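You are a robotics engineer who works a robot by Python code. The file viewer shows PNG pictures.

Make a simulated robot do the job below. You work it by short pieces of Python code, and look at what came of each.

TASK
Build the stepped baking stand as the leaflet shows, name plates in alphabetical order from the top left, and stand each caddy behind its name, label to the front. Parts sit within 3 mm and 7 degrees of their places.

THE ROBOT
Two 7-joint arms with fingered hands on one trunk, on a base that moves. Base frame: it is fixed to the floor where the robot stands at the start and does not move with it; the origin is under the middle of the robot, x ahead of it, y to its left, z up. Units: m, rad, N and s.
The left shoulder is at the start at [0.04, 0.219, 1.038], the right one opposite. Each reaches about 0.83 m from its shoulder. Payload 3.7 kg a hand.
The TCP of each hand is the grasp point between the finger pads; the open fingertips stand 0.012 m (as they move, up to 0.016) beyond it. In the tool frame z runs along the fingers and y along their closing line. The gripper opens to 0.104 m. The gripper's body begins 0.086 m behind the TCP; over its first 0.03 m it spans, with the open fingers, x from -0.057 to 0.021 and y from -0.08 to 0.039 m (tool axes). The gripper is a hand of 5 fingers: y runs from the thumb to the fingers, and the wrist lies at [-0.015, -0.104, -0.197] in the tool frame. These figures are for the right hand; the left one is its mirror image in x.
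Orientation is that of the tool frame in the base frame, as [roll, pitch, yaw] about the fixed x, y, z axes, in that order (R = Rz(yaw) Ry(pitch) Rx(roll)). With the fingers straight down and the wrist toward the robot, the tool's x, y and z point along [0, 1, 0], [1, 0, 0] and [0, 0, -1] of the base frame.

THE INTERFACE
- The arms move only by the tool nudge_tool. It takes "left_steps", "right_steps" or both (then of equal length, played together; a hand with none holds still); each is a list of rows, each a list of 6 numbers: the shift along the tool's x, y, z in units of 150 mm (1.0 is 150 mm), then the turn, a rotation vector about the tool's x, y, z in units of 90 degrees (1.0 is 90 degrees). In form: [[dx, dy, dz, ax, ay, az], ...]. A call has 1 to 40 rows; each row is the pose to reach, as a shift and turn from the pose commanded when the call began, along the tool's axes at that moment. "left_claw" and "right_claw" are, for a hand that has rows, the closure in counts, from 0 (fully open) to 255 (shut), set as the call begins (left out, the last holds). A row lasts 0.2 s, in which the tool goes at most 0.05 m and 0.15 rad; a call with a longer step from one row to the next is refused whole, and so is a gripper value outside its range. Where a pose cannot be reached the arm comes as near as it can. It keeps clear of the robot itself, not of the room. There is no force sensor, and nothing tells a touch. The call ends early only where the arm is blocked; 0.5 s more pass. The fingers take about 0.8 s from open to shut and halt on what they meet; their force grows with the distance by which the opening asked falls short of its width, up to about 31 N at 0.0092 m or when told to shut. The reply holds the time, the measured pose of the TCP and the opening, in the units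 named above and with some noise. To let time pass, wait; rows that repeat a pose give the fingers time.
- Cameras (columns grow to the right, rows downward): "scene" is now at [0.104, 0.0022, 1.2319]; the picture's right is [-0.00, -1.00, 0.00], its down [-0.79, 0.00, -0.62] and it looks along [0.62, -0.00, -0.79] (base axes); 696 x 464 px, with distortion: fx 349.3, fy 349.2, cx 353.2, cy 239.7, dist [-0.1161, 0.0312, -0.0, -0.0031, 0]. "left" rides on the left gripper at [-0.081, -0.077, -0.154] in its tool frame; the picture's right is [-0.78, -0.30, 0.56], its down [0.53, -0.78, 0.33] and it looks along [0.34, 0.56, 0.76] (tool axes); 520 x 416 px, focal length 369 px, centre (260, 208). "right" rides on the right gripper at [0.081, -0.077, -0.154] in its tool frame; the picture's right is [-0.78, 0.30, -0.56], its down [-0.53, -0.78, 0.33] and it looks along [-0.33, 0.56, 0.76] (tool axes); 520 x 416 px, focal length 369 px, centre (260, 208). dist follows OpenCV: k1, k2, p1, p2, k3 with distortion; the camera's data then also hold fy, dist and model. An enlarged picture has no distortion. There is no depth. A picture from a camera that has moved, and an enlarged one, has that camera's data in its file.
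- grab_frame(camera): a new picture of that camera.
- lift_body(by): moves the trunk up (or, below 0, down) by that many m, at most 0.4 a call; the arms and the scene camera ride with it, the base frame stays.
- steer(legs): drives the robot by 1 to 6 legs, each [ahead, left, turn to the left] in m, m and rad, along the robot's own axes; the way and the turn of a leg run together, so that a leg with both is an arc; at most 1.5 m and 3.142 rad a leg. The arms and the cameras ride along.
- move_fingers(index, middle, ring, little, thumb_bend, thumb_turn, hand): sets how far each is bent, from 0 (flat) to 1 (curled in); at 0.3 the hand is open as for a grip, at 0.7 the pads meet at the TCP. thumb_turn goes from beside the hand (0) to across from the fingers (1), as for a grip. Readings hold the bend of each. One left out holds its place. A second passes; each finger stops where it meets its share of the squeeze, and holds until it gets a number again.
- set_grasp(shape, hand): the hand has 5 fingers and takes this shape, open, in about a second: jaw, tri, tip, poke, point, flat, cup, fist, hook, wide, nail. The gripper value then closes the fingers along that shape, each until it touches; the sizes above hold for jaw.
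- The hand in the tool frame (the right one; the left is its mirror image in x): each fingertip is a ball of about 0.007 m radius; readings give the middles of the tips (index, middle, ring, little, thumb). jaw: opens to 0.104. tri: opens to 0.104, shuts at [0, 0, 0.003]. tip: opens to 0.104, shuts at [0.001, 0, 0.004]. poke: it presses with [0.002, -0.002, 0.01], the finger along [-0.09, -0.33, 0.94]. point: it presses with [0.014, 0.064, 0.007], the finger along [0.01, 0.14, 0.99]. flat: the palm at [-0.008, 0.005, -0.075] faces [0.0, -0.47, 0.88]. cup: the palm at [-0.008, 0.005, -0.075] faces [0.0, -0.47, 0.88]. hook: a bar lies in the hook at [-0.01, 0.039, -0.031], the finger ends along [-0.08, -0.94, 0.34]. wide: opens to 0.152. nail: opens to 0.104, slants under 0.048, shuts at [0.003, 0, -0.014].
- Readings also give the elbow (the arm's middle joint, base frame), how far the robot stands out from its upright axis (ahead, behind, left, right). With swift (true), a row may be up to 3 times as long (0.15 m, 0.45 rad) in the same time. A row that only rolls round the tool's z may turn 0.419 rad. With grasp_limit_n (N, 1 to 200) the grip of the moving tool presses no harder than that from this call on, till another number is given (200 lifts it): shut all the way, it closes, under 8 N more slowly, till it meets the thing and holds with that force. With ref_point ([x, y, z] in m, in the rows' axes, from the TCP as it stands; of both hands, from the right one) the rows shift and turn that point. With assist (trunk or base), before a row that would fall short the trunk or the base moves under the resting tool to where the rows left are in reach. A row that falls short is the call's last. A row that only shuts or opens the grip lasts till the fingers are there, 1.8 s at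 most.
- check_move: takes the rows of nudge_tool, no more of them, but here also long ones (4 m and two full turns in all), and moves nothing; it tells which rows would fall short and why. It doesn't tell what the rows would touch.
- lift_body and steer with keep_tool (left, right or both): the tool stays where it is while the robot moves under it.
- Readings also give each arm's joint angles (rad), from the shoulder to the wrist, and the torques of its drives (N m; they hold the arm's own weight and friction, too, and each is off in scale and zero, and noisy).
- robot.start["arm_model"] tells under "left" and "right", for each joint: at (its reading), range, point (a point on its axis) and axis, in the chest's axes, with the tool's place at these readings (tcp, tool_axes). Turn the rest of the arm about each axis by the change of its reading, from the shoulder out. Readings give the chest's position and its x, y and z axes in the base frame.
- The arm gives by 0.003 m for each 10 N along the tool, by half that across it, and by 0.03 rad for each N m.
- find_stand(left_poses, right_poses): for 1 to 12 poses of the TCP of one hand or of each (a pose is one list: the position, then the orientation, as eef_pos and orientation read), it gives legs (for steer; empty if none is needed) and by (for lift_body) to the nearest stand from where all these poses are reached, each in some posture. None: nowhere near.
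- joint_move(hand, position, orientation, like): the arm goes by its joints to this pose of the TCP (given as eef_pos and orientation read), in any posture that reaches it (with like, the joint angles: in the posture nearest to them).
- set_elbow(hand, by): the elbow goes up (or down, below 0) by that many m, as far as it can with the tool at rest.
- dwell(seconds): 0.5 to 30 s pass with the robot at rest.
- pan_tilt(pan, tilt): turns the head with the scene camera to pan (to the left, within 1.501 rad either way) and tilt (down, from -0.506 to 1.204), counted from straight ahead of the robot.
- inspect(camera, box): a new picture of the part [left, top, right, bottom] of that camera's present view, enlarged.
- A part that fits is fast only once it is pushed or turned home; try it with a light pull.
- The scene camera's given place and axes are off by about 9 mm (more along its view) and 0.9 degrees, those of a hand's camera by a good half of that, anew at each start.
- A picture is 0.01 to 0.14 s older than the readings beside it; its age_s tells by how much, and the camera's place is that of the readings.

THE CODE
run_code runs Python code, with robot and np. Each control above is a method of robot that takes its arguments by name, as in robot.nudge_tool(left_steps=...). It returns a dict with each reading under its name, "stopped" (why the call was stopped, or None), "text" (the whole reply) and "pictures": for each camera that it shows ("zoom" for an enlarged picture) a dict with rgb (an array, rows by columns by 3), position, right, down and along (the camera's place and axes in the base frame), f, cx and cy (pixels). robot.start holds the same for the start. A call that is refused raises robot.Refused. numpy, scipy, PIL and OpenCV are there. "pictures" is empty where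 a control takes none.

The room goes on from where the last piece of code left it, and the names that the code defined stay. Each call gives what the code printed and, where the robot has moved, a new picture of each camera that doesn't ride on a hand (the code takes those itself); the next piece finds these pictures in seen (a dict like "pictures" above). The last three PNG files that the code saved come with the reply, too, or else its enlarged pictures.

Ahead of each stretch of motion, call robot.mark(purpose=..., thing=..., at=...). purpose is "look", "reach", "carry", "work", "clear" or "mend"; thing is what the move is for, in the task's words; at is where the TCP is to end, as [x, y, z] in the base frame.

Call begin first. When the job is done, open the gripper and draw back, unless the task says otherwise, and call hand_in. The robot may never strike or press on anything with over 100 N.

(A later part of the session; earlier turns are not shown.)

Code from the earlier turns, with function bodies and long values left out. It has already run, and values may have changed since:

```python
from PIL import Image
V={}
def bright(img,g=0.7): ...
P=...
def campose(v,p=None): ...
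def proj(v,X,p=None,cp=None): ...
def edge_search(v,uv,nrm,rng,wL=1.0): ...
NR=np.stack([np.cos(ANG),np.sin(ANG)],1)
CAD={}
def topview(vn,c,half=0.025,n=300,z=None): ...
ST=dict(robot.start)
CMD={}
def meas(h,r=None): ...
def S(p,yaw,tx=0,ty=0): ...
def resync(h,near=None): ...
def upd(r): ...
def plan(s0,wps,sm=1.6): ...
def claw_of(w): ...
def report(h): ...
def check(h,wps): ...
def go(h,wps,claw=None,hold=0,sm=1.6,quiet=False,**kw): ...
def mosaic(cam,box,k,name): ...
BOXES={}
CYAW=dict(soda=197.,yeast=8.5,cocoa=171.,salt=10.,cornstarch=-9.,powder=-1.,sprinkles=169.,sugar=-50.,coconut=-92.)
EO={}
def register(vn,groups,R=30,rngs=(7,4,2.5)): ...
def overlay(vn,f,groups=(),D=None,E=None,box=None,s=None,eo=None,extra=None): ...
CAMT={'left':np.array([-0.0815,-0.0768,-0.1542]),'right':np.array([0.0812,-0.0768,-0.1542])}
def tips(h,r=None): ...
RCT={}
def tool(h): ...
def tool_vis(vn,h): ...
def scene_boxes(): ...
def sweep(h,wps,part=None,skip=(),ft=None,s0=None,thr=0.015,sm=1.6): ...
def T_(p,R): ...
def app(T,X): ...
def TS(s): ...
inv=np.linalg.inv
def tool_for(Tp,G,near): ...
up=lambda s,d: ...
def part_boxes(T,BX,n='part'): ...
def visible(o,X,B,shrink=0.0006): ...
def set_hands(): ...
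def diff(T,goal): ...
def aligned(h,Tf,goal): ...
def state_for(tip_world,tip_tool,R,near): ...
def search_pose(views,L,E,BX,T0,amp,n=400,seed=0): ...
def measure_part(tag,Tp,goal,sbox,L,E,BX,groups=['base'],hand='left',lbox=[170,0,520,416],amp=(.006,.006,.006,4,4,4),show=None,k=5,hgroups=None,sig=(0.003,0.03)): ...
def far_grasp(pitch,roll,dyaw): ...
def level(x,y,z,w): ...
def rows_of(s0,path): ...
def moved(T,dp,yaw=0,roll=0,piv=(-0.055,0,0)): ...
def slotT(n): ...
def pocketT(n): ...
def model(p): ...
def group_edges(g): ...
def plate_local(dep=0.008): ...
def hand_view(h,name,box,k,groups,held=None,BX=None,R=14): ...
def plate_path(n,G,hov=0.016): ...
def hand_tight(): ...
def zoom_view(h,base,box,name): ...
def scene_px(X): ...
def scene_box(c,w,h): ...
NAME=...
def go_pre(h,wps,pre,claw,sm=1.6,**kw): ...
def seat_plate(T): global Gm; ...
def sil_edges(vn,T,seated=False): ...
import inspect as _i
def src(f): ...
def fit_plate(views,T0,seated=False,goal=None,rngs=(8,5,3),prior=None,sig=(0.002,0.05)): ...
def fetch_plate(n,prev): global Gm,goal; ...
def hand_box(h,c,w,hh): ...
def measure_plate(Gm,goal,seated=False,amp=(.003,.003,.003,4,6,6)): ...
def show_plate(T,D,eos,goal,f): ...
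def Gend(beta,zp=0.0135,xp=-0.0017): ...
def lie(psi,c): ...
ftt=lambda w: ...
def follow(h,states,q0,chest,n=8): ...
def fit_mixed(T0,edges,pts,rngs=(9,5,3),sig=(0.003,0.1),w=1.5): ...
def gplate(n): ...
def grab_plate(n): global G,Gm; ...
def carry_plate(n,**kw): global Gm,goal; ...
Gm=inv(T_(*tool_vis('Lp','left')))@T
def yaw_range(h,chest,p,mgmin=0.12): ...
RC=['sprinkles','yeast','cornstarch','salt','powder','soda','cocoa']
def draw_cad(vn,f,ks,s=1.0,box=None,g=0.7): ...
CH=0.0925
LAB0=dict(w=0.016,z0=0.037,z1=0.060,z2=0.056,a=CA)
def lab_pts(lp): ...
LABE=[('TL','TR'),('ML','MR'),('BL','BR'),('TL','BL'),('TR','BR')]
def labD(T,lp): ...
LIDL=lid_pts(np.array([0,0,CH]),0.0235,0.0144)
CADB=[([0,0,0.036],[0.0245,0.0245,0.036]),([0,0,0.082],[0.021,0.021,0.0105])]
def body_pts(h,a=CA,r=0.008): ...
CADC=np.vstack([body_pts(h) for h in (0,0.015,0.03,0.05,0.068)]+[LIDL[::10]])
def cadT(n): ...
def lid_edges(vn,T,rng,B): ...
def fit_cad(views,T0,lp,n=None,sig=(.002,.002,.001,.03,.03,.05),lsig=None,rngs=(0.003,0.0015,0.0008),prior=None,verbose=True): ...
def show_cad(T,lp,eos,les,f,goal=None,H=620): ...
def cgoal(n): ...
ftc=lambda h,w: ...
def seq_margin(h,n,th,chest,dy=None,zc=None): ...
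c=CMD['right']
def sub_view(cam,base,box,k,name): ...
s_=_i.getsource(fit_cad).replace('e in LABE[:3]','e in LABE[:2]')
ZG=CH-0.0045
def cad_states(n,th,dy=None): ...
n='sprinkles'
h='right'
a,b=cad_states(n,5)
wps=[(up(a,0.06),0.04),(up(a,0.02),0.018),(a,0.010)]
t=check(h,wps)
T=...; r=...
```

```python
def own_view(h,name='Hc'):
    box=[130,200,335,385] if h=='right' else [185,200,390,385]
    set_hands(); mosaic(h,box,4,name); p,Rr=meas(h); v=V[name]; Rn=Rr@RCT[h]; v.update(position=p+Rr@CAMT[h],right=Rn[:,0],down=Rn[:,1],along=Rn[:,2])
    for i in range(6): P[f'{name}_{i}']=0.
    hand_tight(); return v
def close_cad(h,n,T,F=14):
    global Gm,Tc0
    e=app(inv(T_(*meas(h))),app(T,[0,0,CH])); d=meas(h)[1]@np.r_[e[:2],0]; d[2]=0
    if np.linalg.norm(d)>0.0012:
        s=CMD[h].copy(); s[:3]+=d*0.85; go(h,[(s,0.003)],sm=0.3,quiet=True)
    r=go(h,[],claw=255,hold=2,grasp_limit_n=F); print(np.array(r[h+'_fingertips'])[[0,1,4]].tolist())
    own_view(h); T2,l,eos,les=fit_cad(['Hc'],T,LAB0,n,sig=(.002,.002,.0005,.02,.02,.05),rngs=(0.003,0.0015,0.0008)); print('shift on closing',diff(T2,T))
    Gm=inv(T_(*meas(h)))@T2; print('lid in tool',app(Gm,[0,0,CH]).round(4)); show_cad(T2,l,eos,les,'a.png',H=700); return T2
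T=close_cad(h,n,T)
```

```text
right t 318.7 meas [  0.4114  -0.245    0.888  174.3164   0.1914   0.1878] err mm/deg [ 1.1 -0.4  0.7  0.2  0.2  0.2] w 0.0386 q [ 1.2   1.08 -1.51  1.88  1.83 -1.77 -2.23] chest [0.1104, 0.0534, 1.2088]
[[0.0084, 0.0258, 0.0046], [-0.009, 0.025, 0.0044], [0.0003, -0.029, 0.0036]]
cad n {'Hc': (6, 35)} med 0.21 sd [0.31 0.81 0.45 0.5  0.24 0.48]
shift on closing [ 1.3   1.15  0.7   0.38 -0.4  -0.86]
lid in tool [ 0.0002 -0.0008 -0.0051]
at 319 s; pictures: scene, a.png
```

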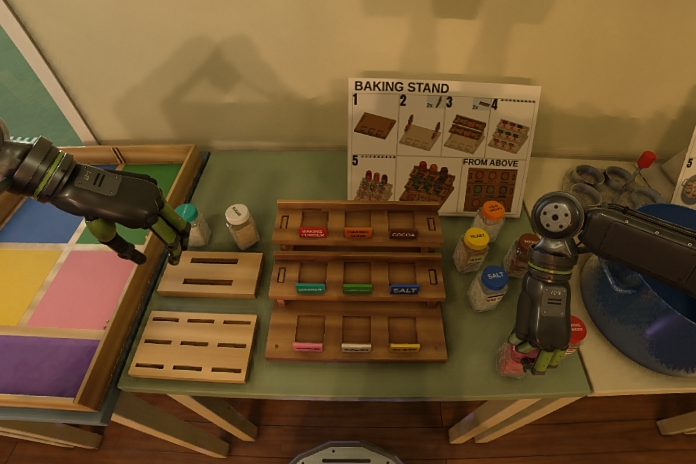

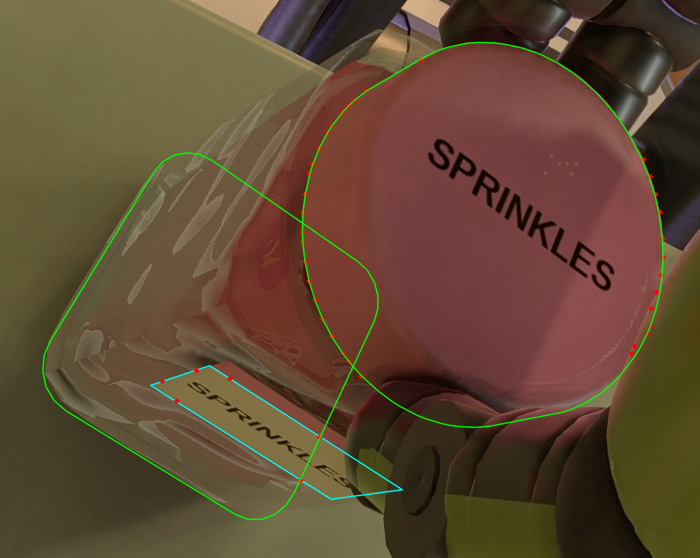

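```python
def lid_edges(vn,T,rng,B):
    v=V[vn];cp=campose(v);X=app(T,LIDL);uv=proj(v,X,cp=cp);i=np.argmax(uv@NR.T,0);s=uv[i]
    e,g=edge_search(v,s,NR,rng,wL=0.5);H,W=v['rgb'].shape[:2]; d=cp[0]-X[i]; Xn=X[i]+0.014*d/np.linalg.norm(d,axis=1)[:,None]
    ok=(g>1.2)&(s[:,0]>rng+4)&(s[:,1]>rng+4)&(s[:,0]<W-rng-4)&(s[:,1]<H-rng-4)&visible(cp[0],Xn,B)&(np.abs(((e-s)*NR).sum(1))<rng-0.3)
    c=app(T,[0,0,CH-0.007])
    for h in ('left','right'):
        for t in tips(h)[[0,1,4]]:
            if np.linalg.norm(t-c)<0.05 and (t-c)[:2]@(cp[0]-c)[:2]>-0.3*np.linalg.norm((t-c)[:2])*np.linalg.norm((cp[0]-c)[:2]):
                u=proj(v,t[None],cp=cp)[0]; ok&=np.linalg.norm(s-u,axis=1)>0.010*v['f']/np.linalg.norm(t-cp[0])
    return e,ok
OTHER=dict(left='right',right='left')
def measure_cad(h,n,f='b.png',other=True,scene=True,rngs=(0.004,0.002,0.001),seated=False):
    goal=cgoal(n); Tp=T_(*meas(h))@Gm; views=['Hc']
    for k in ('Hp','Op','Sp'):
        for i in range(6): P[f'{k}_{i}']=0.
    hand_view(h,'Hp',[0,0,520,416],2,['base','M','U'],Tp,CADB,R=10); Tp=T_(*tool_vis('Hp',h))@Gm
    sub_view(h,'Hp',[130,200,335,385] if h=='right' else [185,200,390,385],4,'Hc')
    ctr=app(Tp,[0,0,0.05])
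    if scene:
        mosaic('scene',scene_box(np.array([0.56,0.03,0.86]),230,190),4,'Sp'); BOXES.update(part_boxes(Tp,CADB,'held')); register('Sp',['base','M','U'],R=10); BOXES.pop('held0'); BOXES.pop('held1'); EO.pop('Sp')
        sub_view('scene','Sp',scene_box(ctr,114,76),6,'Sc'); views.append('Sc')
    if other:
        o=OTHER[h]; hand_view(o,'Op',[0,0,520,416],2,['base','M','U'],Tp,CADB,R=10); sub_view(o,'Op',hand_box(o,ctr,130,104),4,'Oc'); views.append('Oc')
    hand_tight()
    T,l,eos,les=fit_cad(views,Tp,LAB0,n,sig=(.002,.002,.001,.02,.02,.05),rngs=rngs); print(n,'to goal',diff(T,goal),'vs expected',diff(T,Tp))
    show_cad(T,l,eos,les,f,goal,H=520); return T
def carry_cad(h,n,th,mids,zc,v=0.04,hov=0.013):
    """mids: (fraction of the turn, x, y) at the carrying height zc of the caddy's foot"""
    c=CMD[h]; G=inv(TS(c))@T_(*meas(h))@Gm; sg=tool_for(cgoal(n),G,th); dz=sg[2]-cgoal(n)[2,3]
    wps=[(up(c,0.012),0.008)]
    for m in mids:
        s=c*(1-m[0])+sg*m[0]; s[:3]=[m[1],m[2],(m[3] if len(m)>3 else zc)+dz]; wps.append((s,v))
    s=sg.copy(); s[2]=max(sg[2]+0.040,min(wps[-1][0][2],zc+dz)); wps+=[(s,v*0.7),(up(sg,hov+0.015),0.02),(up(sg,hov),0.010)]
    sweep(h,wps,app(G,CADC),skip=('c'+n,'table'),thr=0.015); return wps,sg
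def do_carry(h,n,wps,sg):
    t=check(h,wps)
    if not t.startswith('every'): print(t); return False
    robot.mark(purpose='carry',thing='caddy '+NAME[n],at=sg[:3].round(4).tolist())
    r=go(h,wps); print(np.array(r[h+'_fingertips'])[[0,1,4]].tolist()); return not r['stopped']
wps,sg=carry_cad(h,n,5,[(0.12,0.417,-0.225),(0.9,0.46,0.09)],0.858)
if do_carry(h,n,wps,sg): T=measure_cad(h,n)
```

```text
hand 27 rows: {}
part 27 rows: {'setsprinkles0': (np.float64(11.9), 24.7), 'base': (np.float64(7.5), 27.0)}
right t 325.1 meas [ 0.4774  0.1153  0.9148  4.4231  0.24   -0.1304] err mm/deg [ 0.5 -0.3  2.  -0.  -0.2  0.2] w 0.0374 q [ 1.13  0.15 -1.53  2.05  0.5  -1.82  1.63] chest [0.112, 0.0559, 1.2056]
[[0.0084, 0.0258, 0.0046], [-0.009, 0.025, 0.0044], [0.0003, -0.029, 0.0036]]
Hp shift [1 2] n 62 med 0.27 off [ 1.1 -0.8  1.6  1.  -6.   0.2]
Sp shift [1 0] n 72 med 0.27 off [ 0.4 -2.9  0.1 -4.4 -0.9  0.3]
Op shift [-1  3] n 56 med 0.28 off [-0.7 -0.2 -0.5  2.4  2.  -2.1]
cad n {'Hc': (6, 55), 'Sc': (0, 0), 'Oc': (8, 57)} med 0.17 sd [0.21 0.53 0.2  0.35 0.17 0.34]
sprinkles to goal [ 2.01 -1.44 12.6  -0.53  0.87  0.05] vs expected [-0.41 -1.3  -0.85 -0.75  0.29  0.1 ]
at 325 s; pictures: scene, b.png
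```

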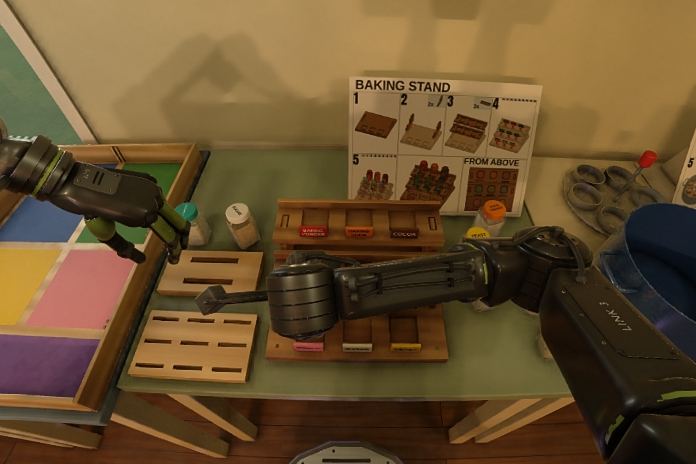

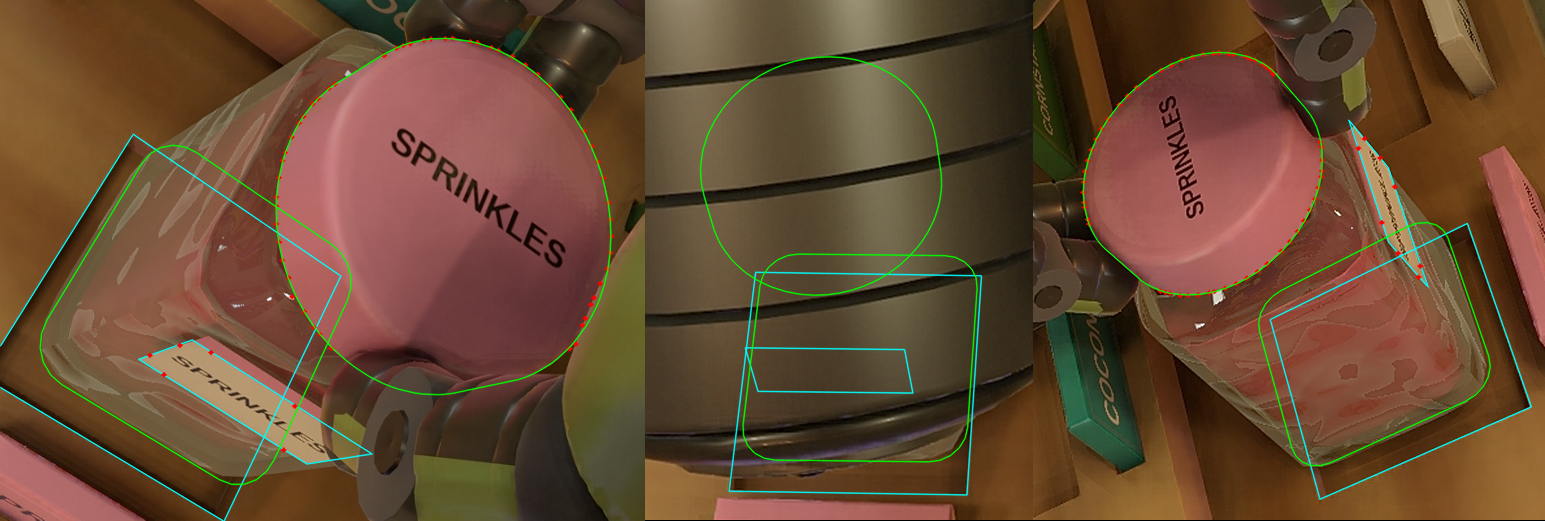

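```python
def seat_cad(h,n,T,over=0.0012,**kw):
    global Gm
    goal=cgoal(n); Gm=inv(T_(*tool_vis('Hp',h)))@T; sg=aligned(h,T,goal); z=diff(T,goal)[2]/1000
    e=meas(h)[0]-CMD[h][:3]; sg[:3]+=0.4*e
    r=go(h,[(up(sg,min(0.010,z)),0.003),(up(sg,-over),0.004)],sm=1.0)
    return measure_cad(h,n,'c.png',**kw)
T=seat_cad(h,n,T,scene=False)
```

```text
right t 326.5 meas [ 0.4752  0.1157  0.9028  4.5877  1.0424 -0.8125] err mm/deg [ 1.4 -0.4  3.   0.2  0.1  0.4] w 0.0374 q [ 1.1   0.16 -1.56  2.05  0.46 -1.8   1.65] chest [0.1117, 0.0559, 1.2056]
Hp shift [2 0] n 62 med 0.28 off [ 0.1 -0.3  0.7 -0.7 -2.9  1.1]
Op shift [-1  2] n 54 med 0.24 off [-0.7 -0.8 -0.6  0.2  2.4 -1.3]
cad n {'Hc': (6, 53), 'Oc': (8, 52)} med 0.16 sd [0.22 0.52 0.21 0.34 0.19 0.36]
sprinkles to goal [-0.8   0.34  0.92  0.05  0.53 -0.63] vs expected [-0.46  0.15  0.14 -0.1   0.39 -0.69]
at 327 s; pictures: scene, c.png
```

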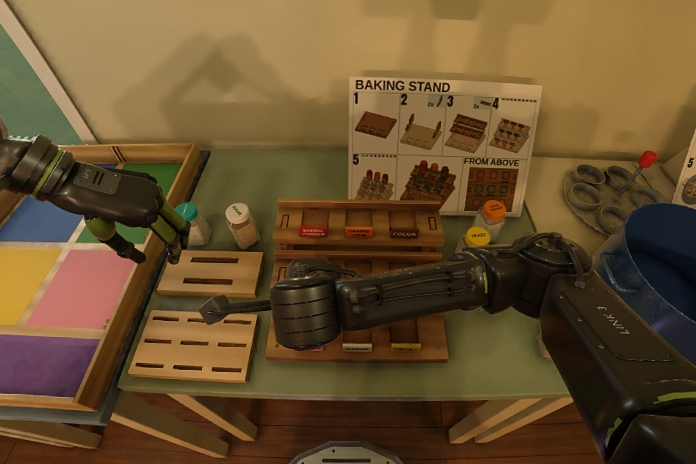

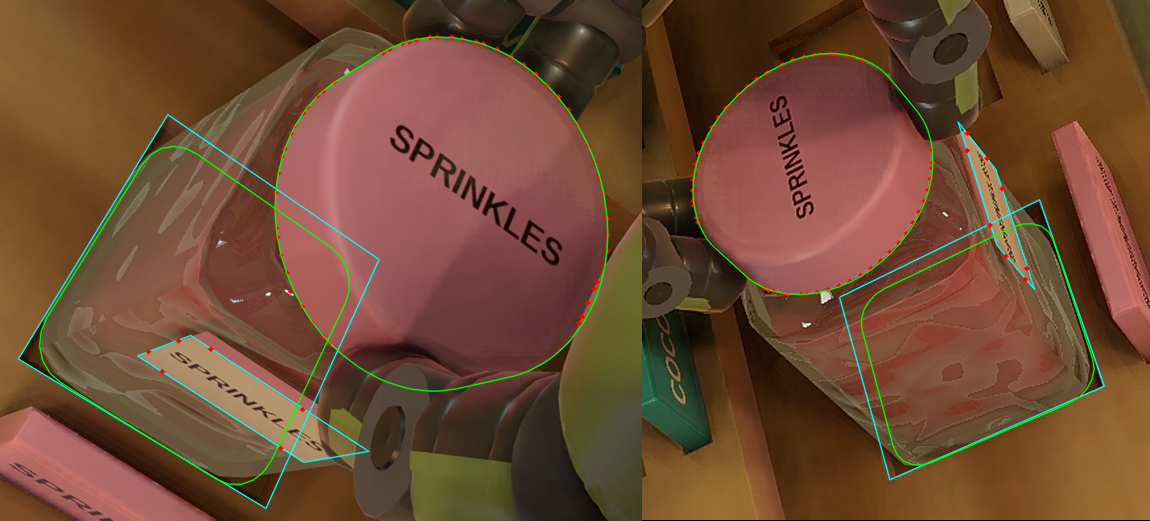

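```python
DONE=[]
def release_cad(h,n,T):
    c=CMD[h]; DONE.append(n); CAD[n]=app(T,[0,0,CH]); CYAW[n]=np.degrees(np.arctan2(T[1,0],T[0,0]))
    robot.mark(purpose='clear',thing='caddy '+NAME[n],at=up(c,0.03)[:3].round(4).tolist())
    go_pre(h,[(up(c,0.003),0.006)],1,claw_of(0.062),sm=0.3)
def scene_boxes2():
    B=_sb()
    for k,c in CAD.items(): B['lid'+k]=(np.array(c)-[0,0,.0105],np.radians(CYAW[k]),[.0225,.0225,.0105])
    return B
if '_sb' not in globals(): _sb=scene_boxes; scene_boxes=scene_boxes2
def reach_wps(h,n,th,mids,dy=None,first=True):
    c=CMD[h]; a,b=cad_states(n,th,dy); wps=[(up(c,0.026),0.016)] if first else []
    for m in mids:
        s=c*(1-m[0])+a*m[0]; s[:3]=m[1:4]; wps.append((s,0.046))
    return wps+[(up(a,0.045),0.035),(up(a,0.02),0.018),(a,0.010)],a
def do_reach(h,n,wps,a):
    t=check(h,wps)
    if not t.startswith('every'): print(t); return None
    robot.mark(purpose='reach',thing='caddy '+NAME[n],at=a[:3].round(4).tolist())
    r=go(h,wps,claw=claw_of(0.062))
    if r['stopped']: return None
    own_view(h); T,l,eos,les=fit_cad(['Hc'],cadT(n),LAB0,n,sig=(.002,.002,.0005,1e-5,1e-5,.05),rngs=(0.004,0.002,0.001)); print(diff(T,cadT(n)),'lid in tool',app(inv(T_(*meas(h)))@T,[0,0,CH]).round(4))
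    show_cad(T,l,eos,les,'a.png',H=600); return T
def carry_cad(h,n,th,mids,zc,v=0.04,hov=0.013):
    c=CMD[h]; G=inv(TS(c))@T_(*meas(h))@Gm; sg=tool_for(cgoal(n),G,th); dz=sg[2]-cgoal(n)[2,3]
    wps=[(up(c,0.012),0.008)]
    for m in mids:
        s=c*(1-m[0])+sg*m[0]; s[:3]=[m[1],m[2],(m[3] if len(m)>3 else zc)+dz]; wps.append((s,v))
    s=sg.copy(); s[2]=max(sg[2]+0.040,min(wps[-1][0][2],zc+dz)); wps+=[(s,v*0.7),(up(sg,hov+0.015),0.02),(up(sg,hov),0.010)]
    sweep(h,wps,app(G,CADC),skip=('c'+n,'lid'+n,'table'),thr=0.015); return wps,sg
release_cad('right','sprinkles',T)
n='yeast'; th=62
wps,a=reach_wps(h,n,th,[(0.15,0.49,0.075,0.955),(0.9,0.62,-0.175,0.965)])
sweep(h,wps,ft=ftc(h,0.062),thr=0.015)
```

```text
right t 328.2 meas [ 0.4754  0.1151  0.9045  4.645   1.0432 -0.8115] err mm/deg [ 1.6 -1.   1.7  0.2  0.1  0.4] w 0.0622 q [ 1.11  0.16 -1.56  2.06  0.46 -1.8   1.65] chest [0.1117, 0.0558, 1.2056]
hand 16 rows: {'setcoconut0': (np.float64(10.2), 0.0), 'cyeast': (np.float64(5.8), 16.0), 'csprinkles': (np.float64(6.8), 0.0), 'lidyeast': (np.float64(0.1), 14.7), 'lidsprinkles': (np.float64(6.0), 0.0)}
at 328 s; pictures: scene
```

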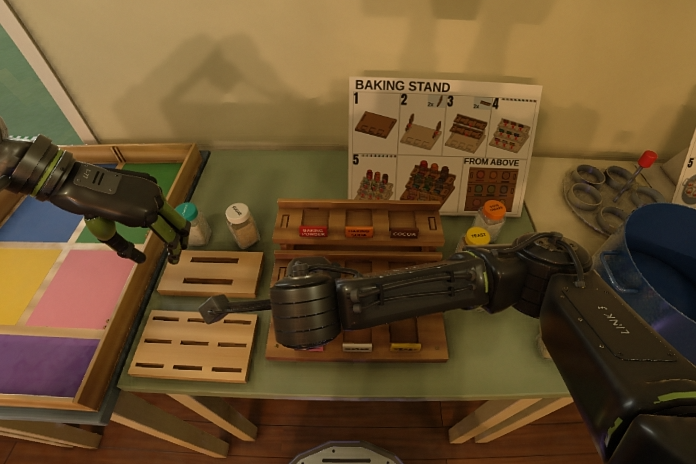

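```python
T=do_reach(h,n,wps,a)
def check_placed(ns,f='b.png'):
    for i in range(6): P[f'Sp_{i}']=0.;P[f'Op_{i}']=0.
    set_hands(); mosaic('scene',scene_box(np.array([0.56,0.03,0.88]),230,220),5,'Sp'); register('Sp',['base','M','U'],R=10); EO.pop('Sp'); hand_tight()
    for m in ns:
        T,l,eos,les=fit_cad(['Sp'],cgoal(m),LAB0,m,sig=(.002,.002,.001,.02,.02,.05),rngs=(0.003,0.0015,0.001),verbose=False); print(m,'placed',diff(T,cgoal(m)),len(eos['Sp']),les['Sp'][1].sum())
    Image.fromarray(bright(V['Sp']['rgb'],0.8)).save(f)
check_placed(['sprinkles'])
if T is not None and np.linalg.norm(app(inv(T_(*meas(h)))@T,[0,0,CH])[:2])<0.005: T=close_cad(h,n,T)
```

```text
right t 331.9 meas [ 0.6355 -0.2061  0.8896 71.6887  0.0582  0.1015] err mm/deg [ 0.3 -1.6  1.9  0.1  0.1  0.1] w 0.0622 q [ 1.14  0.92 -1.29  1.35  1.88 -1.05 -1.02] chest [0.1124, 0.0536, 1.2082]
cad n {'Hc': (8, 72)} med 0.14 sd [0.14 0.07 0.22 0.   0.   0.22]
[-0.71 -0.43  0.9  -0.    0.   -0.85] lid in tool [ 0.0013  0.0008 -0.0035]
Sp shift [0 0] n 126 med 0.31 off [ 0.8 -2.4  0.2 -3.5 -1.3  0.4]
sprinkles placed [-0.13  0.93  0.13 -0.04  0.39 -1.44] 8 72
right t 334.9 meas [ 0.6358 -0.204   0.8913 71.5168  0.1409 -0.0471] err mm/deg [ 1.4 -0.5  3.6 -0.1  0.1 -0. ] w 0.0367 q [ 1.14  0.92 -1.29  1.35  1.88 -1.05 -1.02] chest [0.1122, 0.0538, 1.2082]
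[[0.0099, 0.0238, 0.0043], [-0.0093, 0.0255, 0.0045], [0.0001, -0.0307, 0.002]]
cad n {'Hc': (8, 53)} med 0.15 sd [0.34 0.59 0.28 0.42 0.24 0.61]
shift on closing [-0.39 -1.92  1.45 -0.62  0.24  0.98]
lid in tool [ 0.0006 -0.0022 -0.0032]
at 335 s; pictures: scene, b.png, a.png
```

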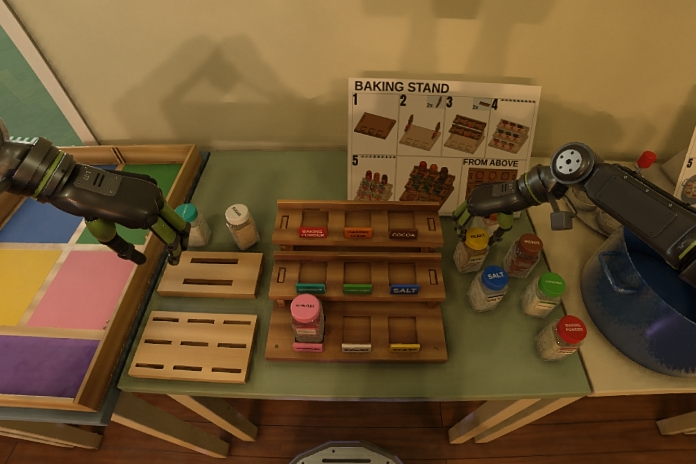

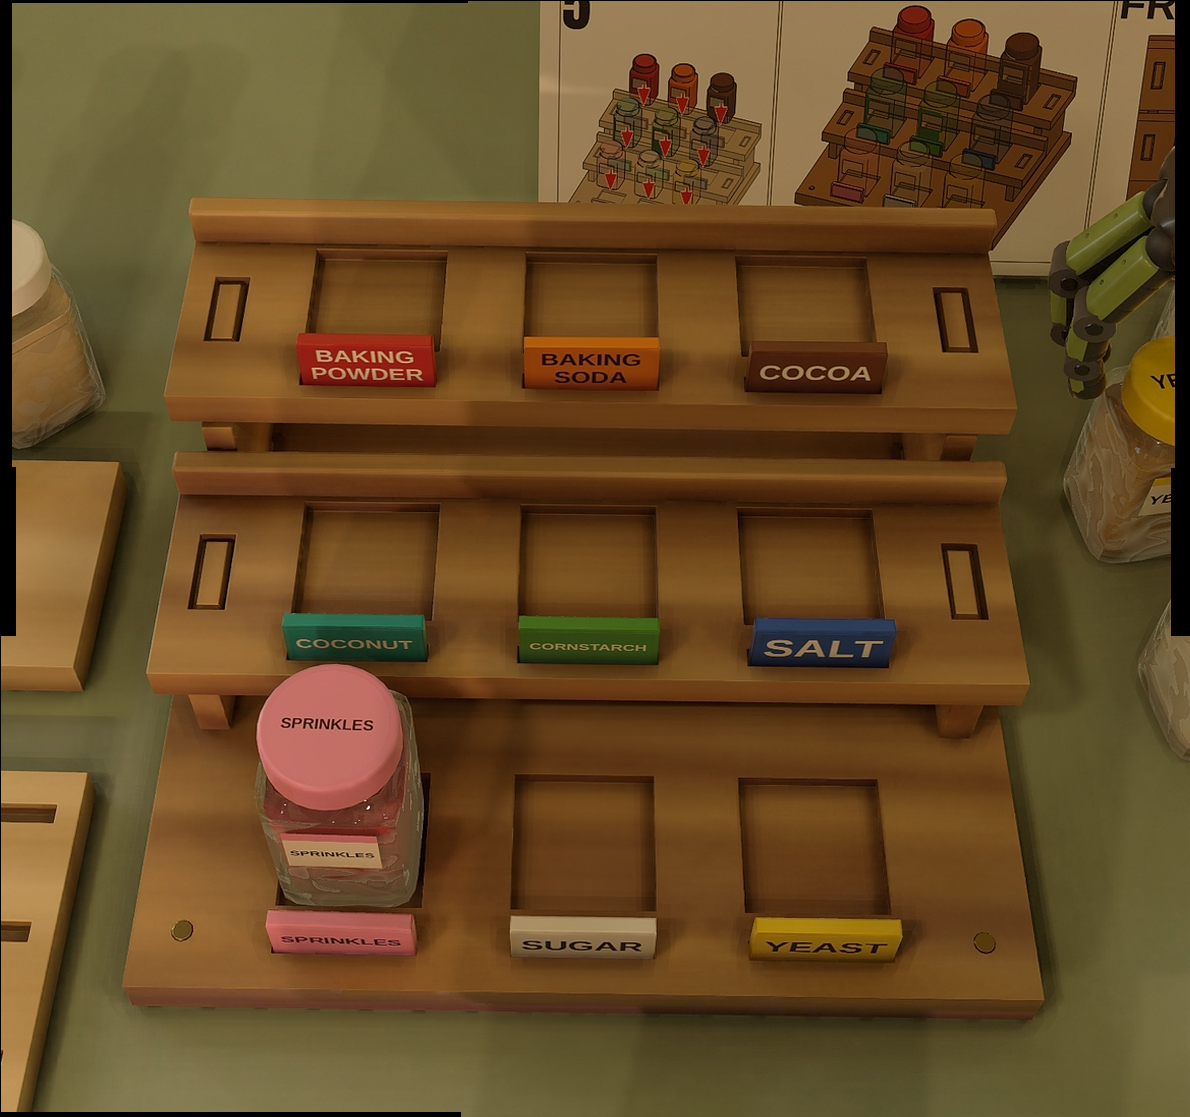

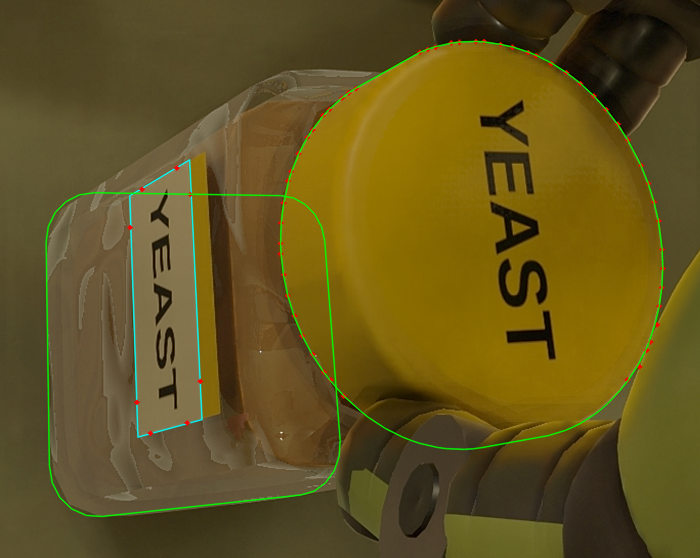

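```python
wps,sg=carry_cad(h,n,th,[(0.0,0.632,-0.2035,0.895),(0.25,0.585,-0.18,0.918),(0.9,0.476,-0.085,0.905)],0.87)
if do_carry(h,n,wps,sg): T=measure_cad(h,n)
```

```text
hand 15 rows: {}
part 15 rows: {'setyeast0': (np.float64(12.2), 13.0), 'base': (np.float64(7.5), 15.0)}
right t 338.4 meas [ 0.4753 -0.0484  0.9125 61.6611  0.7903 -0.296 ] err mm/deg [1.3 1.2 0.8 0.2 0.2 0. ] w 0.0365 q [ 1.15  1.   -1.46  2.24  1.11 -0.87  0.21] chest [0.1121, 0.0531, 1.2066]
[[0.0088, 0.0247, 0.0039], [-0.0098, 0.0254, 0.0036], [0.0005, -0.0282, 0.0033]]
Hp shift [ 2 -2] n 66 med 0.22 off [ 0.2  0.7  0.5  0.  -3.   0.5]
Sp shift [0 0] n 92 med 0.29 off [ 0.5 -5.1 -0.  -7.6 -0.9  0.2]
Op shift [2 1] n 82 med 0.25 off [-2.1 -0.5 -1.4  0.   2.  -1.8]
cad n {'Hc': (8, 50), 'Sc': (8, 55), 'Oc': (8, 39)} med 0.32 sd [0.21 0.39 0.12 0.3  0.18 0.41]
yeast to goal [-6.44  3.15  9.09  0.92  4.73  0.29] vs expected [-6.09  1.55 -0.26  0.82  4.45 -0.08]
at 338 s; pictures: scene, b.png
```

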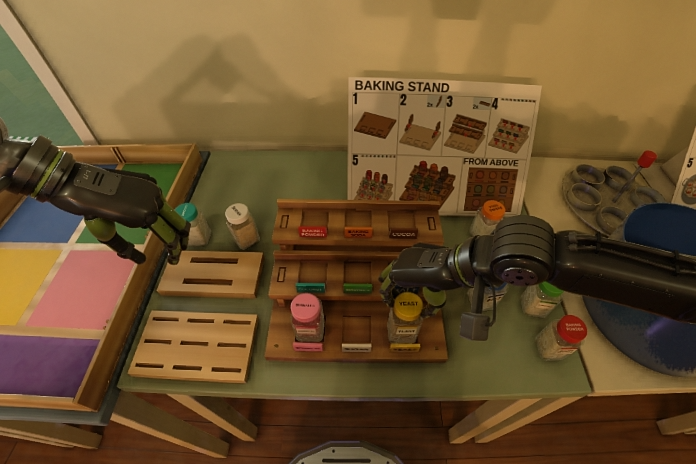

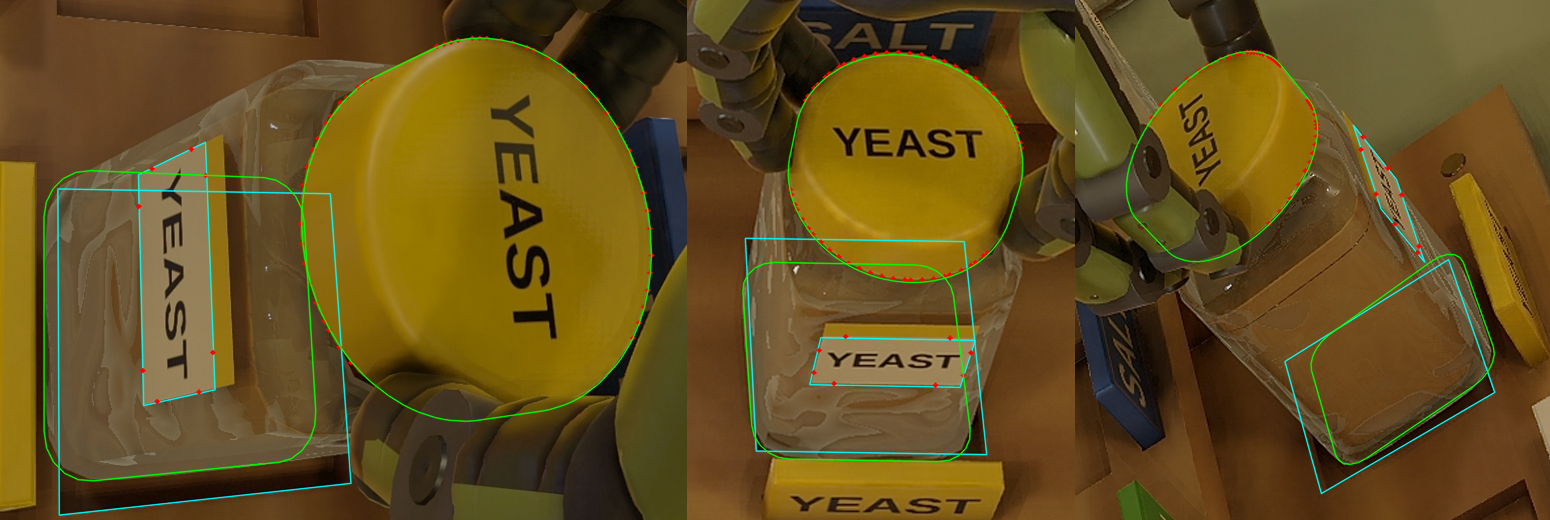

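```python
T,l,eos,les=fit_cad(['Hc','Sc','Oc'],T,LAB0,n,sig=(.003,.003,.002,.05,.05,.05),rngs=(0.002,0.001)); print(diff(T,cgoal(n)))
def seat_cad(h,n,T,over=0.0015,**kw):
    global Gm
    goal=cgoal(n); Gm=inv(T_(*tool_vis('Hp',h)))@T; sg=aligned(h,T,goal); z=diff(T,goal)[2]/1000
    e=meas(h)[0]-CMD[h][:3]; sg[:2]+=0.4*e[:2]
    wps=[(up(sg,0.0105),0.003),(up(sg,-over),0.004)]
    r=go(h,wps,sm=1.0)
    return measure_cad(h,n,'c.png',**kw)
T=seat_cad(h,n,T)
```

```text
cad n {'Hc': (8, 50), 'Sc': (8, 55), 'Oc': (8, 39)} med 0.31 sd [0.21 0.4  0.12 0.29 0.18 0.41]
[-6.45  3.23  9.09  0.98  4.74  0.36]
right t 340.7 meas [ 0.4753 -0.0501  0.9043 61.2303 -0.2672 -4.9529] err mm/deg [1.7 0.7 2.9 0.1 0.2 0.1] w 0.0365 q [ 1.1   1.   -1.47  2.28  0.93 -0.86  0.29] chest [0.1116, 0.0531, 1.2066]
Hp shift [3 1] n 62 med 0.27 off [-0.3  0.   0.5  1.1 -2.8  2.2]
Sp shift [0 0] n 100 med 0.29 off [ 0.6 -3.9 -0.  -5.8 -1.1  0.4]
Op shift [2 1] n 82 med 0.25 off [-2.  -0.7 -1.8 -0.6  1.5 -1.5]
cad n {'Hc': (8, 52), 'Sc': (8, 60), 'Oc': (0, 40)} med 0.2 sd [0.22 0.39 0.12 0.28 0.17 0.43]
yeast to goal [-0.32  0.98  0.64  0.1   0.38 -0.45] vs expected [-0.69 -0.01  0.1   0.04  0.29 -0.31]
at 341 s; pictures: scene, c.png
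```

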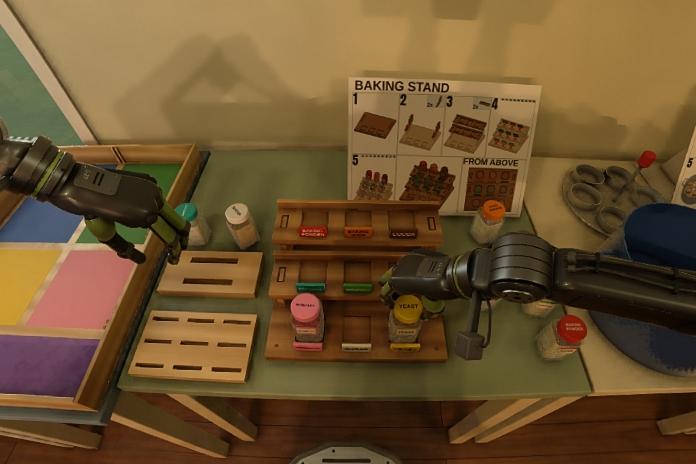

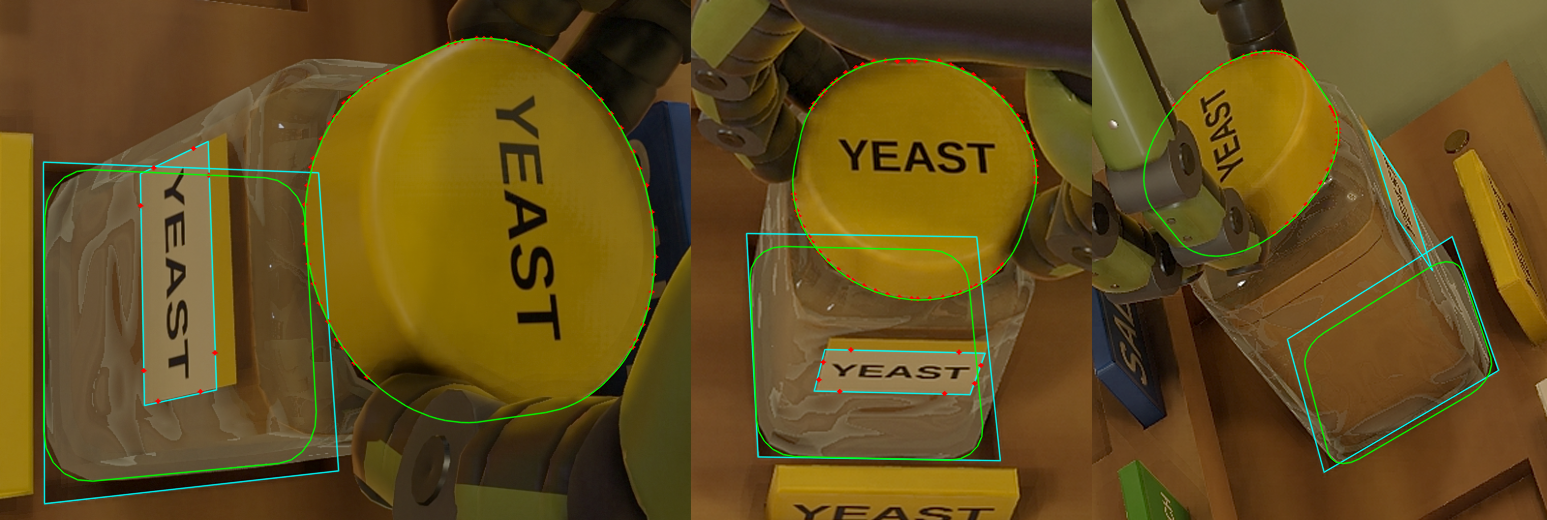

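```python
def go2(W,claws,sm=1.6,**kw):
    paths={h:plan(CMD[h],w,sm) for h,w in W.items()}; N=max(len(p) for p in paths.values()); assert N<=40
    a={}
    for h,p in paths.items():
        p=np.vstack([p]+[p[-1:]]*(N-len(p))); a[h+'_steps']=rows_of(CMD[h],p); a[h+'_claw']=claws[h]
    r=upd(robot.nudge_tool(**a,**kw))
    for h,p in paths.items(): CMD[h]=p[-1].copy(); report(h)
    if r['stopped']: print(r['text'][:500])
    return r
ZG=CH-0.006
for ch in [(0.19,0.05,1.21),(0.22,0.05,1.225)]:
    ch=np.array(ch);print(ch)
    for hh,nn,ths,dy in [('left','coconut',(-15,-35),None),('right','cornstarch',(62,80),None),('right','salt',(62,80),None),('right','powder',(62,80),None),('right','soda',(90,105),-163),('right','cocoa',(-25,0,15),171),('right','cocoa',(110,120),-189)]:
        print('  ',nn,{t_:seq_margin(hh,nn,t_,ch,dy) for t_ in ths})
print(seq_margin('left','sugar',-35,np.array(ST['chest position'])))
# refine sugar and coconut from the head camera and the left camera
for i in range(6): P[f'Sp_{i}']=0.
set_hands(); mosaic('scene',[160,180,450,370],4,'Sp'); register('Sp',['base','M','U','racks'],R=10); EO.pop('Sp'); sub_view('scene','Sp',[165,190,279,266],6,'Sc')
Image.fromarray(np.hstack([topview('Sc',CAD['sugar']),topview('Sc',CAD['coconut'])])).save('a.png'); hand_tight()
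T_s,l,eos,les=fit_cad(['Sc'],cadT('sugar'),LAB0,'sugar',sig=(.002,.002,.0003,1e-5,1e-5,.05),rngs=(0.003,0.0015,0.001)); print(diff(T_s,cadT('sugar'))); show_cad(T_s,l,eos,les,'b.png')
```

```text
[0.19 0.05 1.21]
   coconut {-15: (0.14, 4), -35: (0.09, 6)}
   cornstarch {62: (0.2, 4), 80: (0.32, 4)}
   salt {62: (0.27, 4), 80: (0.39, 4)}
   powder {62: (0.16, 4), 80: (0.28, 4)}
   soda {90: (0.14, 6), 105: (0.2, 6)}
   cocoa {-25: (0.0, 6), 0: (-1.0, 6), 15: (-1.0, 6)}
   cocoa {110: (0.02, 6), 120: (0.06, 6)}
[0.22  0.05  1.225]
   coconut {-15: (0.05, 4), -35: (0.07, 4)}
   cornstarch {62: (0.1, 4), 80: (0.22, 4)}
   salt {62: (0.17, 4), 80: (0.28, 4)}
   powder {62: (0.06, 4), 80: (0.18, 4)}
   soda {90: (0.11, 6), 105: (0.17, 6)}
   cocoa {-25: (0.05, 6), 0: (-1.0, 6), 15: (-1.0, 6)}
   cocoa {110: (0.0, 6), 120: (0.04, 6)}
(0.26, 4)
Sp shift [0 0] n 108 med 0.29 off [-1.1 -3.   0.1 -4.5  1.4 -0.2]
cad n {'Sc': (0, 72)} med 0.11 sd [0.17 0.36 0.3  0.   0.   2.74]
[-0.26 -0.37 -0.04 -0.    0.   -0.07]
at 341 s; pictures: a.png, b.png
```

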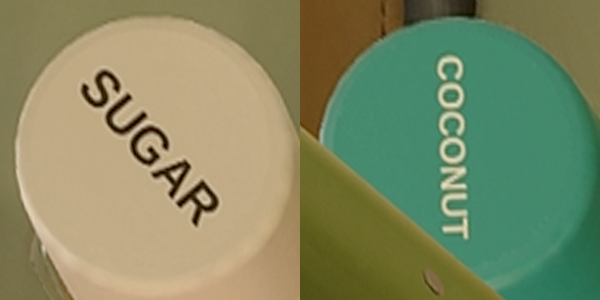

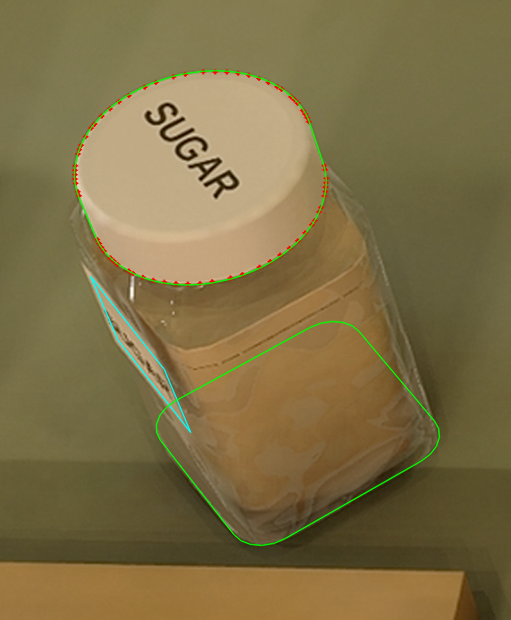

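```python
CAD['sugar']=T_s[:3,3]+[0,0,CH]
release_cad('right','yeast',T)
c=CMD['right']; wR=[(up(c,0.028),0.016),(S([0.47,-0.10,0.97],62),0.04),(S([0.46,-0.25,1.02],66),0.046)]
h='left'; n='sugar'; th=-35
wL,a=reach_wps(h,n,th,[(0.7,0.65,0.285,0.99)],first=False)
sweep('left',wL,ft=ftc('left',0.062),thr=0.015); sweep('right',wR,thr=0.015)
t1,t2=check('left',wL),check('right',wR); print(t1[:30],t2[:30])
if t1.startswith('every') and t2.startswith('every'):
    robot.mark(purpose='reach',thing='caddy SUGAR',at=a[:3].round(4).tolist())
    r=go2({'left':wL,'right':wR},{'left':claw_of(0.062),'right':claw_of(0.062)})
    own_view(h); T,l,eos,les=fit_cad(['Hc'],cadT(n),LAB0,n,sig=(.002,.002,.0005,1e-5,1e-5,.05),rngs=(0.004,0.002,0.001)); print(diff(T,cadT(n)),'lid in tool',app(inv(T_(*meas(h)))@T,[0,0,CH]).round(4))
    show_cad(T,l,eos,les,'a.png',H=600); check_placed(['sprinkles','yeast'])
```

```text
right t 342.3 meas [ 0.4752 -0.0492  0.905  61.2303 -0.2672 -4.9529] err mm/deg [1.6 1.6 0.6 0.1 0.2 0.1] w 0.0628 q [ 1.1   1.   -1.47  2.28  0.94 -0.87  0.29] chest [0.1118, 0.0532, 1.2066]
hand 12 rows: {'csugar': (np.float64(4.1), 12.0), 'lidsugar': (np.float64(-0.4), 10.3)}
hand 9 rows: {'cyeast': (np.float64(7.4), 0.0), 'lidyeast': (np.float64(1.1), 0.7)}
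every row is in reach
left fin every row is in reach
right fi
left t 345.8 meas [  0.6952   0.2795   0.8866 -84.8434  -0.0287  -0.0601] err mm/deg [ 0.9  0.1  0.5  0.2 -0.  -0.1] w 0.0621 q [ 1.21  0.58 -1.19  0.85  1.86 -1.33 -1.36] chest [0.1116, 0.0523, 1.2062]
right t 345.8 meas [ 0.4619 -0.2503  1.0218 65.8446 -0.0598  0.0896] err mm/deg [ 1.9 -0.3  1.8 -0.2 -0.1  0.1] w 0.0628 q [ 1.29  1.57 -1.24  2.11  1.99 -1.09 -0.7 ] chest [0.1116, 0.0523, 1.2062]
cad n {'Hc': (6, 66)} med 0.14 sd [0.15 0.07 0.27 0.   0.   0.23]
[ 2.    0.21 -1.86  0.    0.   -0.03] lid in tool [ 0.0011  0.     -0.0036]
Sp shift [1 0] n 124 med 0.36 off [ 1.3 -3.   0.2 -4.6 -2.1  0.7]
sprinkles placed [-0.24  0.95  0.13 -0.01  0.45 -1.41] 8 72
yeast placed [-0.02  0.57  0.01 -0.03  0.43 -0.19] 8 72
at 346 s; pictures: scene, a.png, b.png
```

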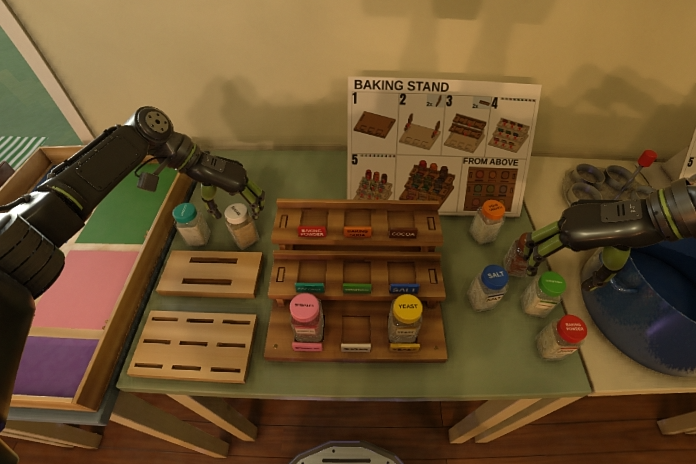

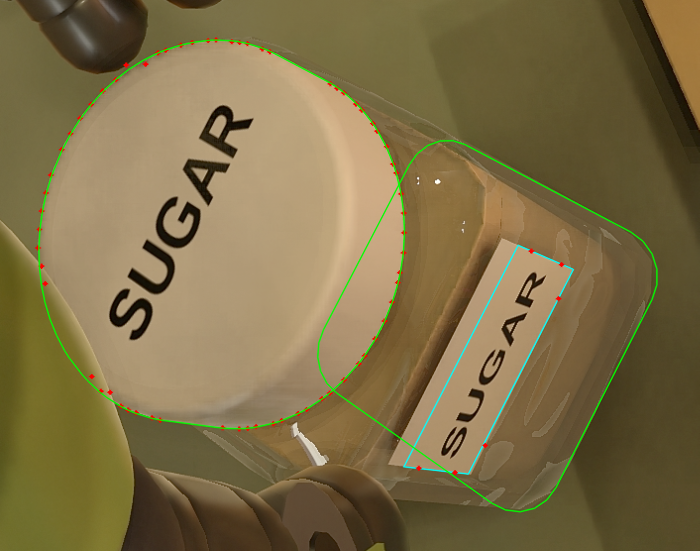

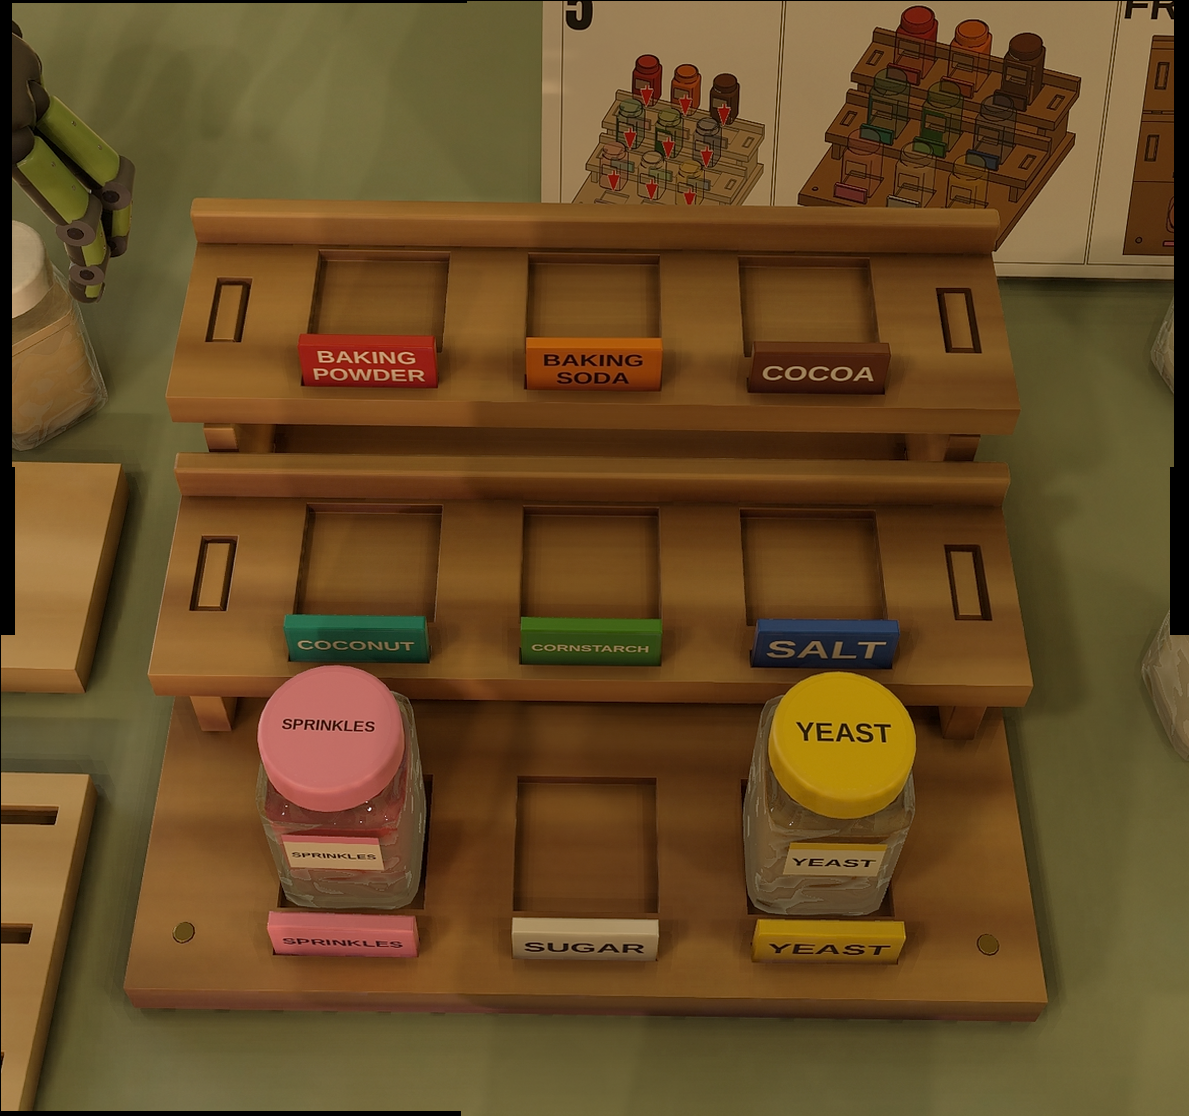

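```python
def close_cad(h,n,T,F=14):
    global Gm
    e=app(inv(T_(*meas(h))),app(T,[0,0,CH])); d=meas(h)[1]@np.r_[e[:2],0]*0.85; d[2]=-max(0,e[2]+0.0055)
    if np.linalg.norm(d)>0.0014:
        s=CMD[h].copy(); s[:3]+=d; go(h,[(s,0.003)],sm=0.3,quiet=True)
    r=go(h,[],claw=255,hold=2,grasp_limit_n=F); print(np.array(r[h+'_fingertips'])[[0,1,4]].tolist())
    own_view(h); T2,l,eos,les=fit_cad(['Hc'],T,LAB0,n,sig=(.002,.002,.0005,.02,.02,.05),rngs=(0.003,0.0015,0.0008)); print('shift on closing',diff(T2,T))
    Gm=inv(T_(*meas(h)))@T2; print('lid in tool',app(Gm,[0,0,CH]).round(4)); show_cad(T2,l,eos,les,'a.png',H=600); return T2
LABE[0]=('TL','TR')
T=close_cad(h,n,T)
wps,sg=carry_cad(h,n,th,[(0.05,0.675,0.279,0.85),(0.4,0.585,0.245,0.922),(0.8,0.505,0.13,0.93),(1.0,0.474,0.04,0.927)],0.915,v=0.036)
```

```text
left t 347.9 meas [  0.6959   0.2798   0.8874 -84.8434  -0.0287  -0.0601] err mm/deg [ 0.7  0.3  3.1  0.2 -0.  -0.1] w 0.0431 q [ 1.21  0.57 -1.19  0.83  1.86 -1.33 -1.38] chest [0.1114, 0.0523, 1.2062]
[[-0.0077, 0.0281, 0.0039], [0.0089, 0.0259, 0.0042], [-0.0001, -0.0303, 0.0028]]
cad n {'Hc': (8, 51)} med 0.21 sd [0.33 0.48 0.32 0.34 0.25 0.5 ]
shift on closing [-1.03  1.17  2.14  0.27 -0.09  0.25]
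lid in tool [-0.0007 -0.0006 -0.005 ]
hand 20 rows: {}
part 20 rows: {'setsugar0': (np.float64(12.2), 18.0), 'base': (np.float64(7.5), 20.0), 'rack': (np.float64(12.6), 2.7)}
at 348 s; pictures: scene, a.png
```

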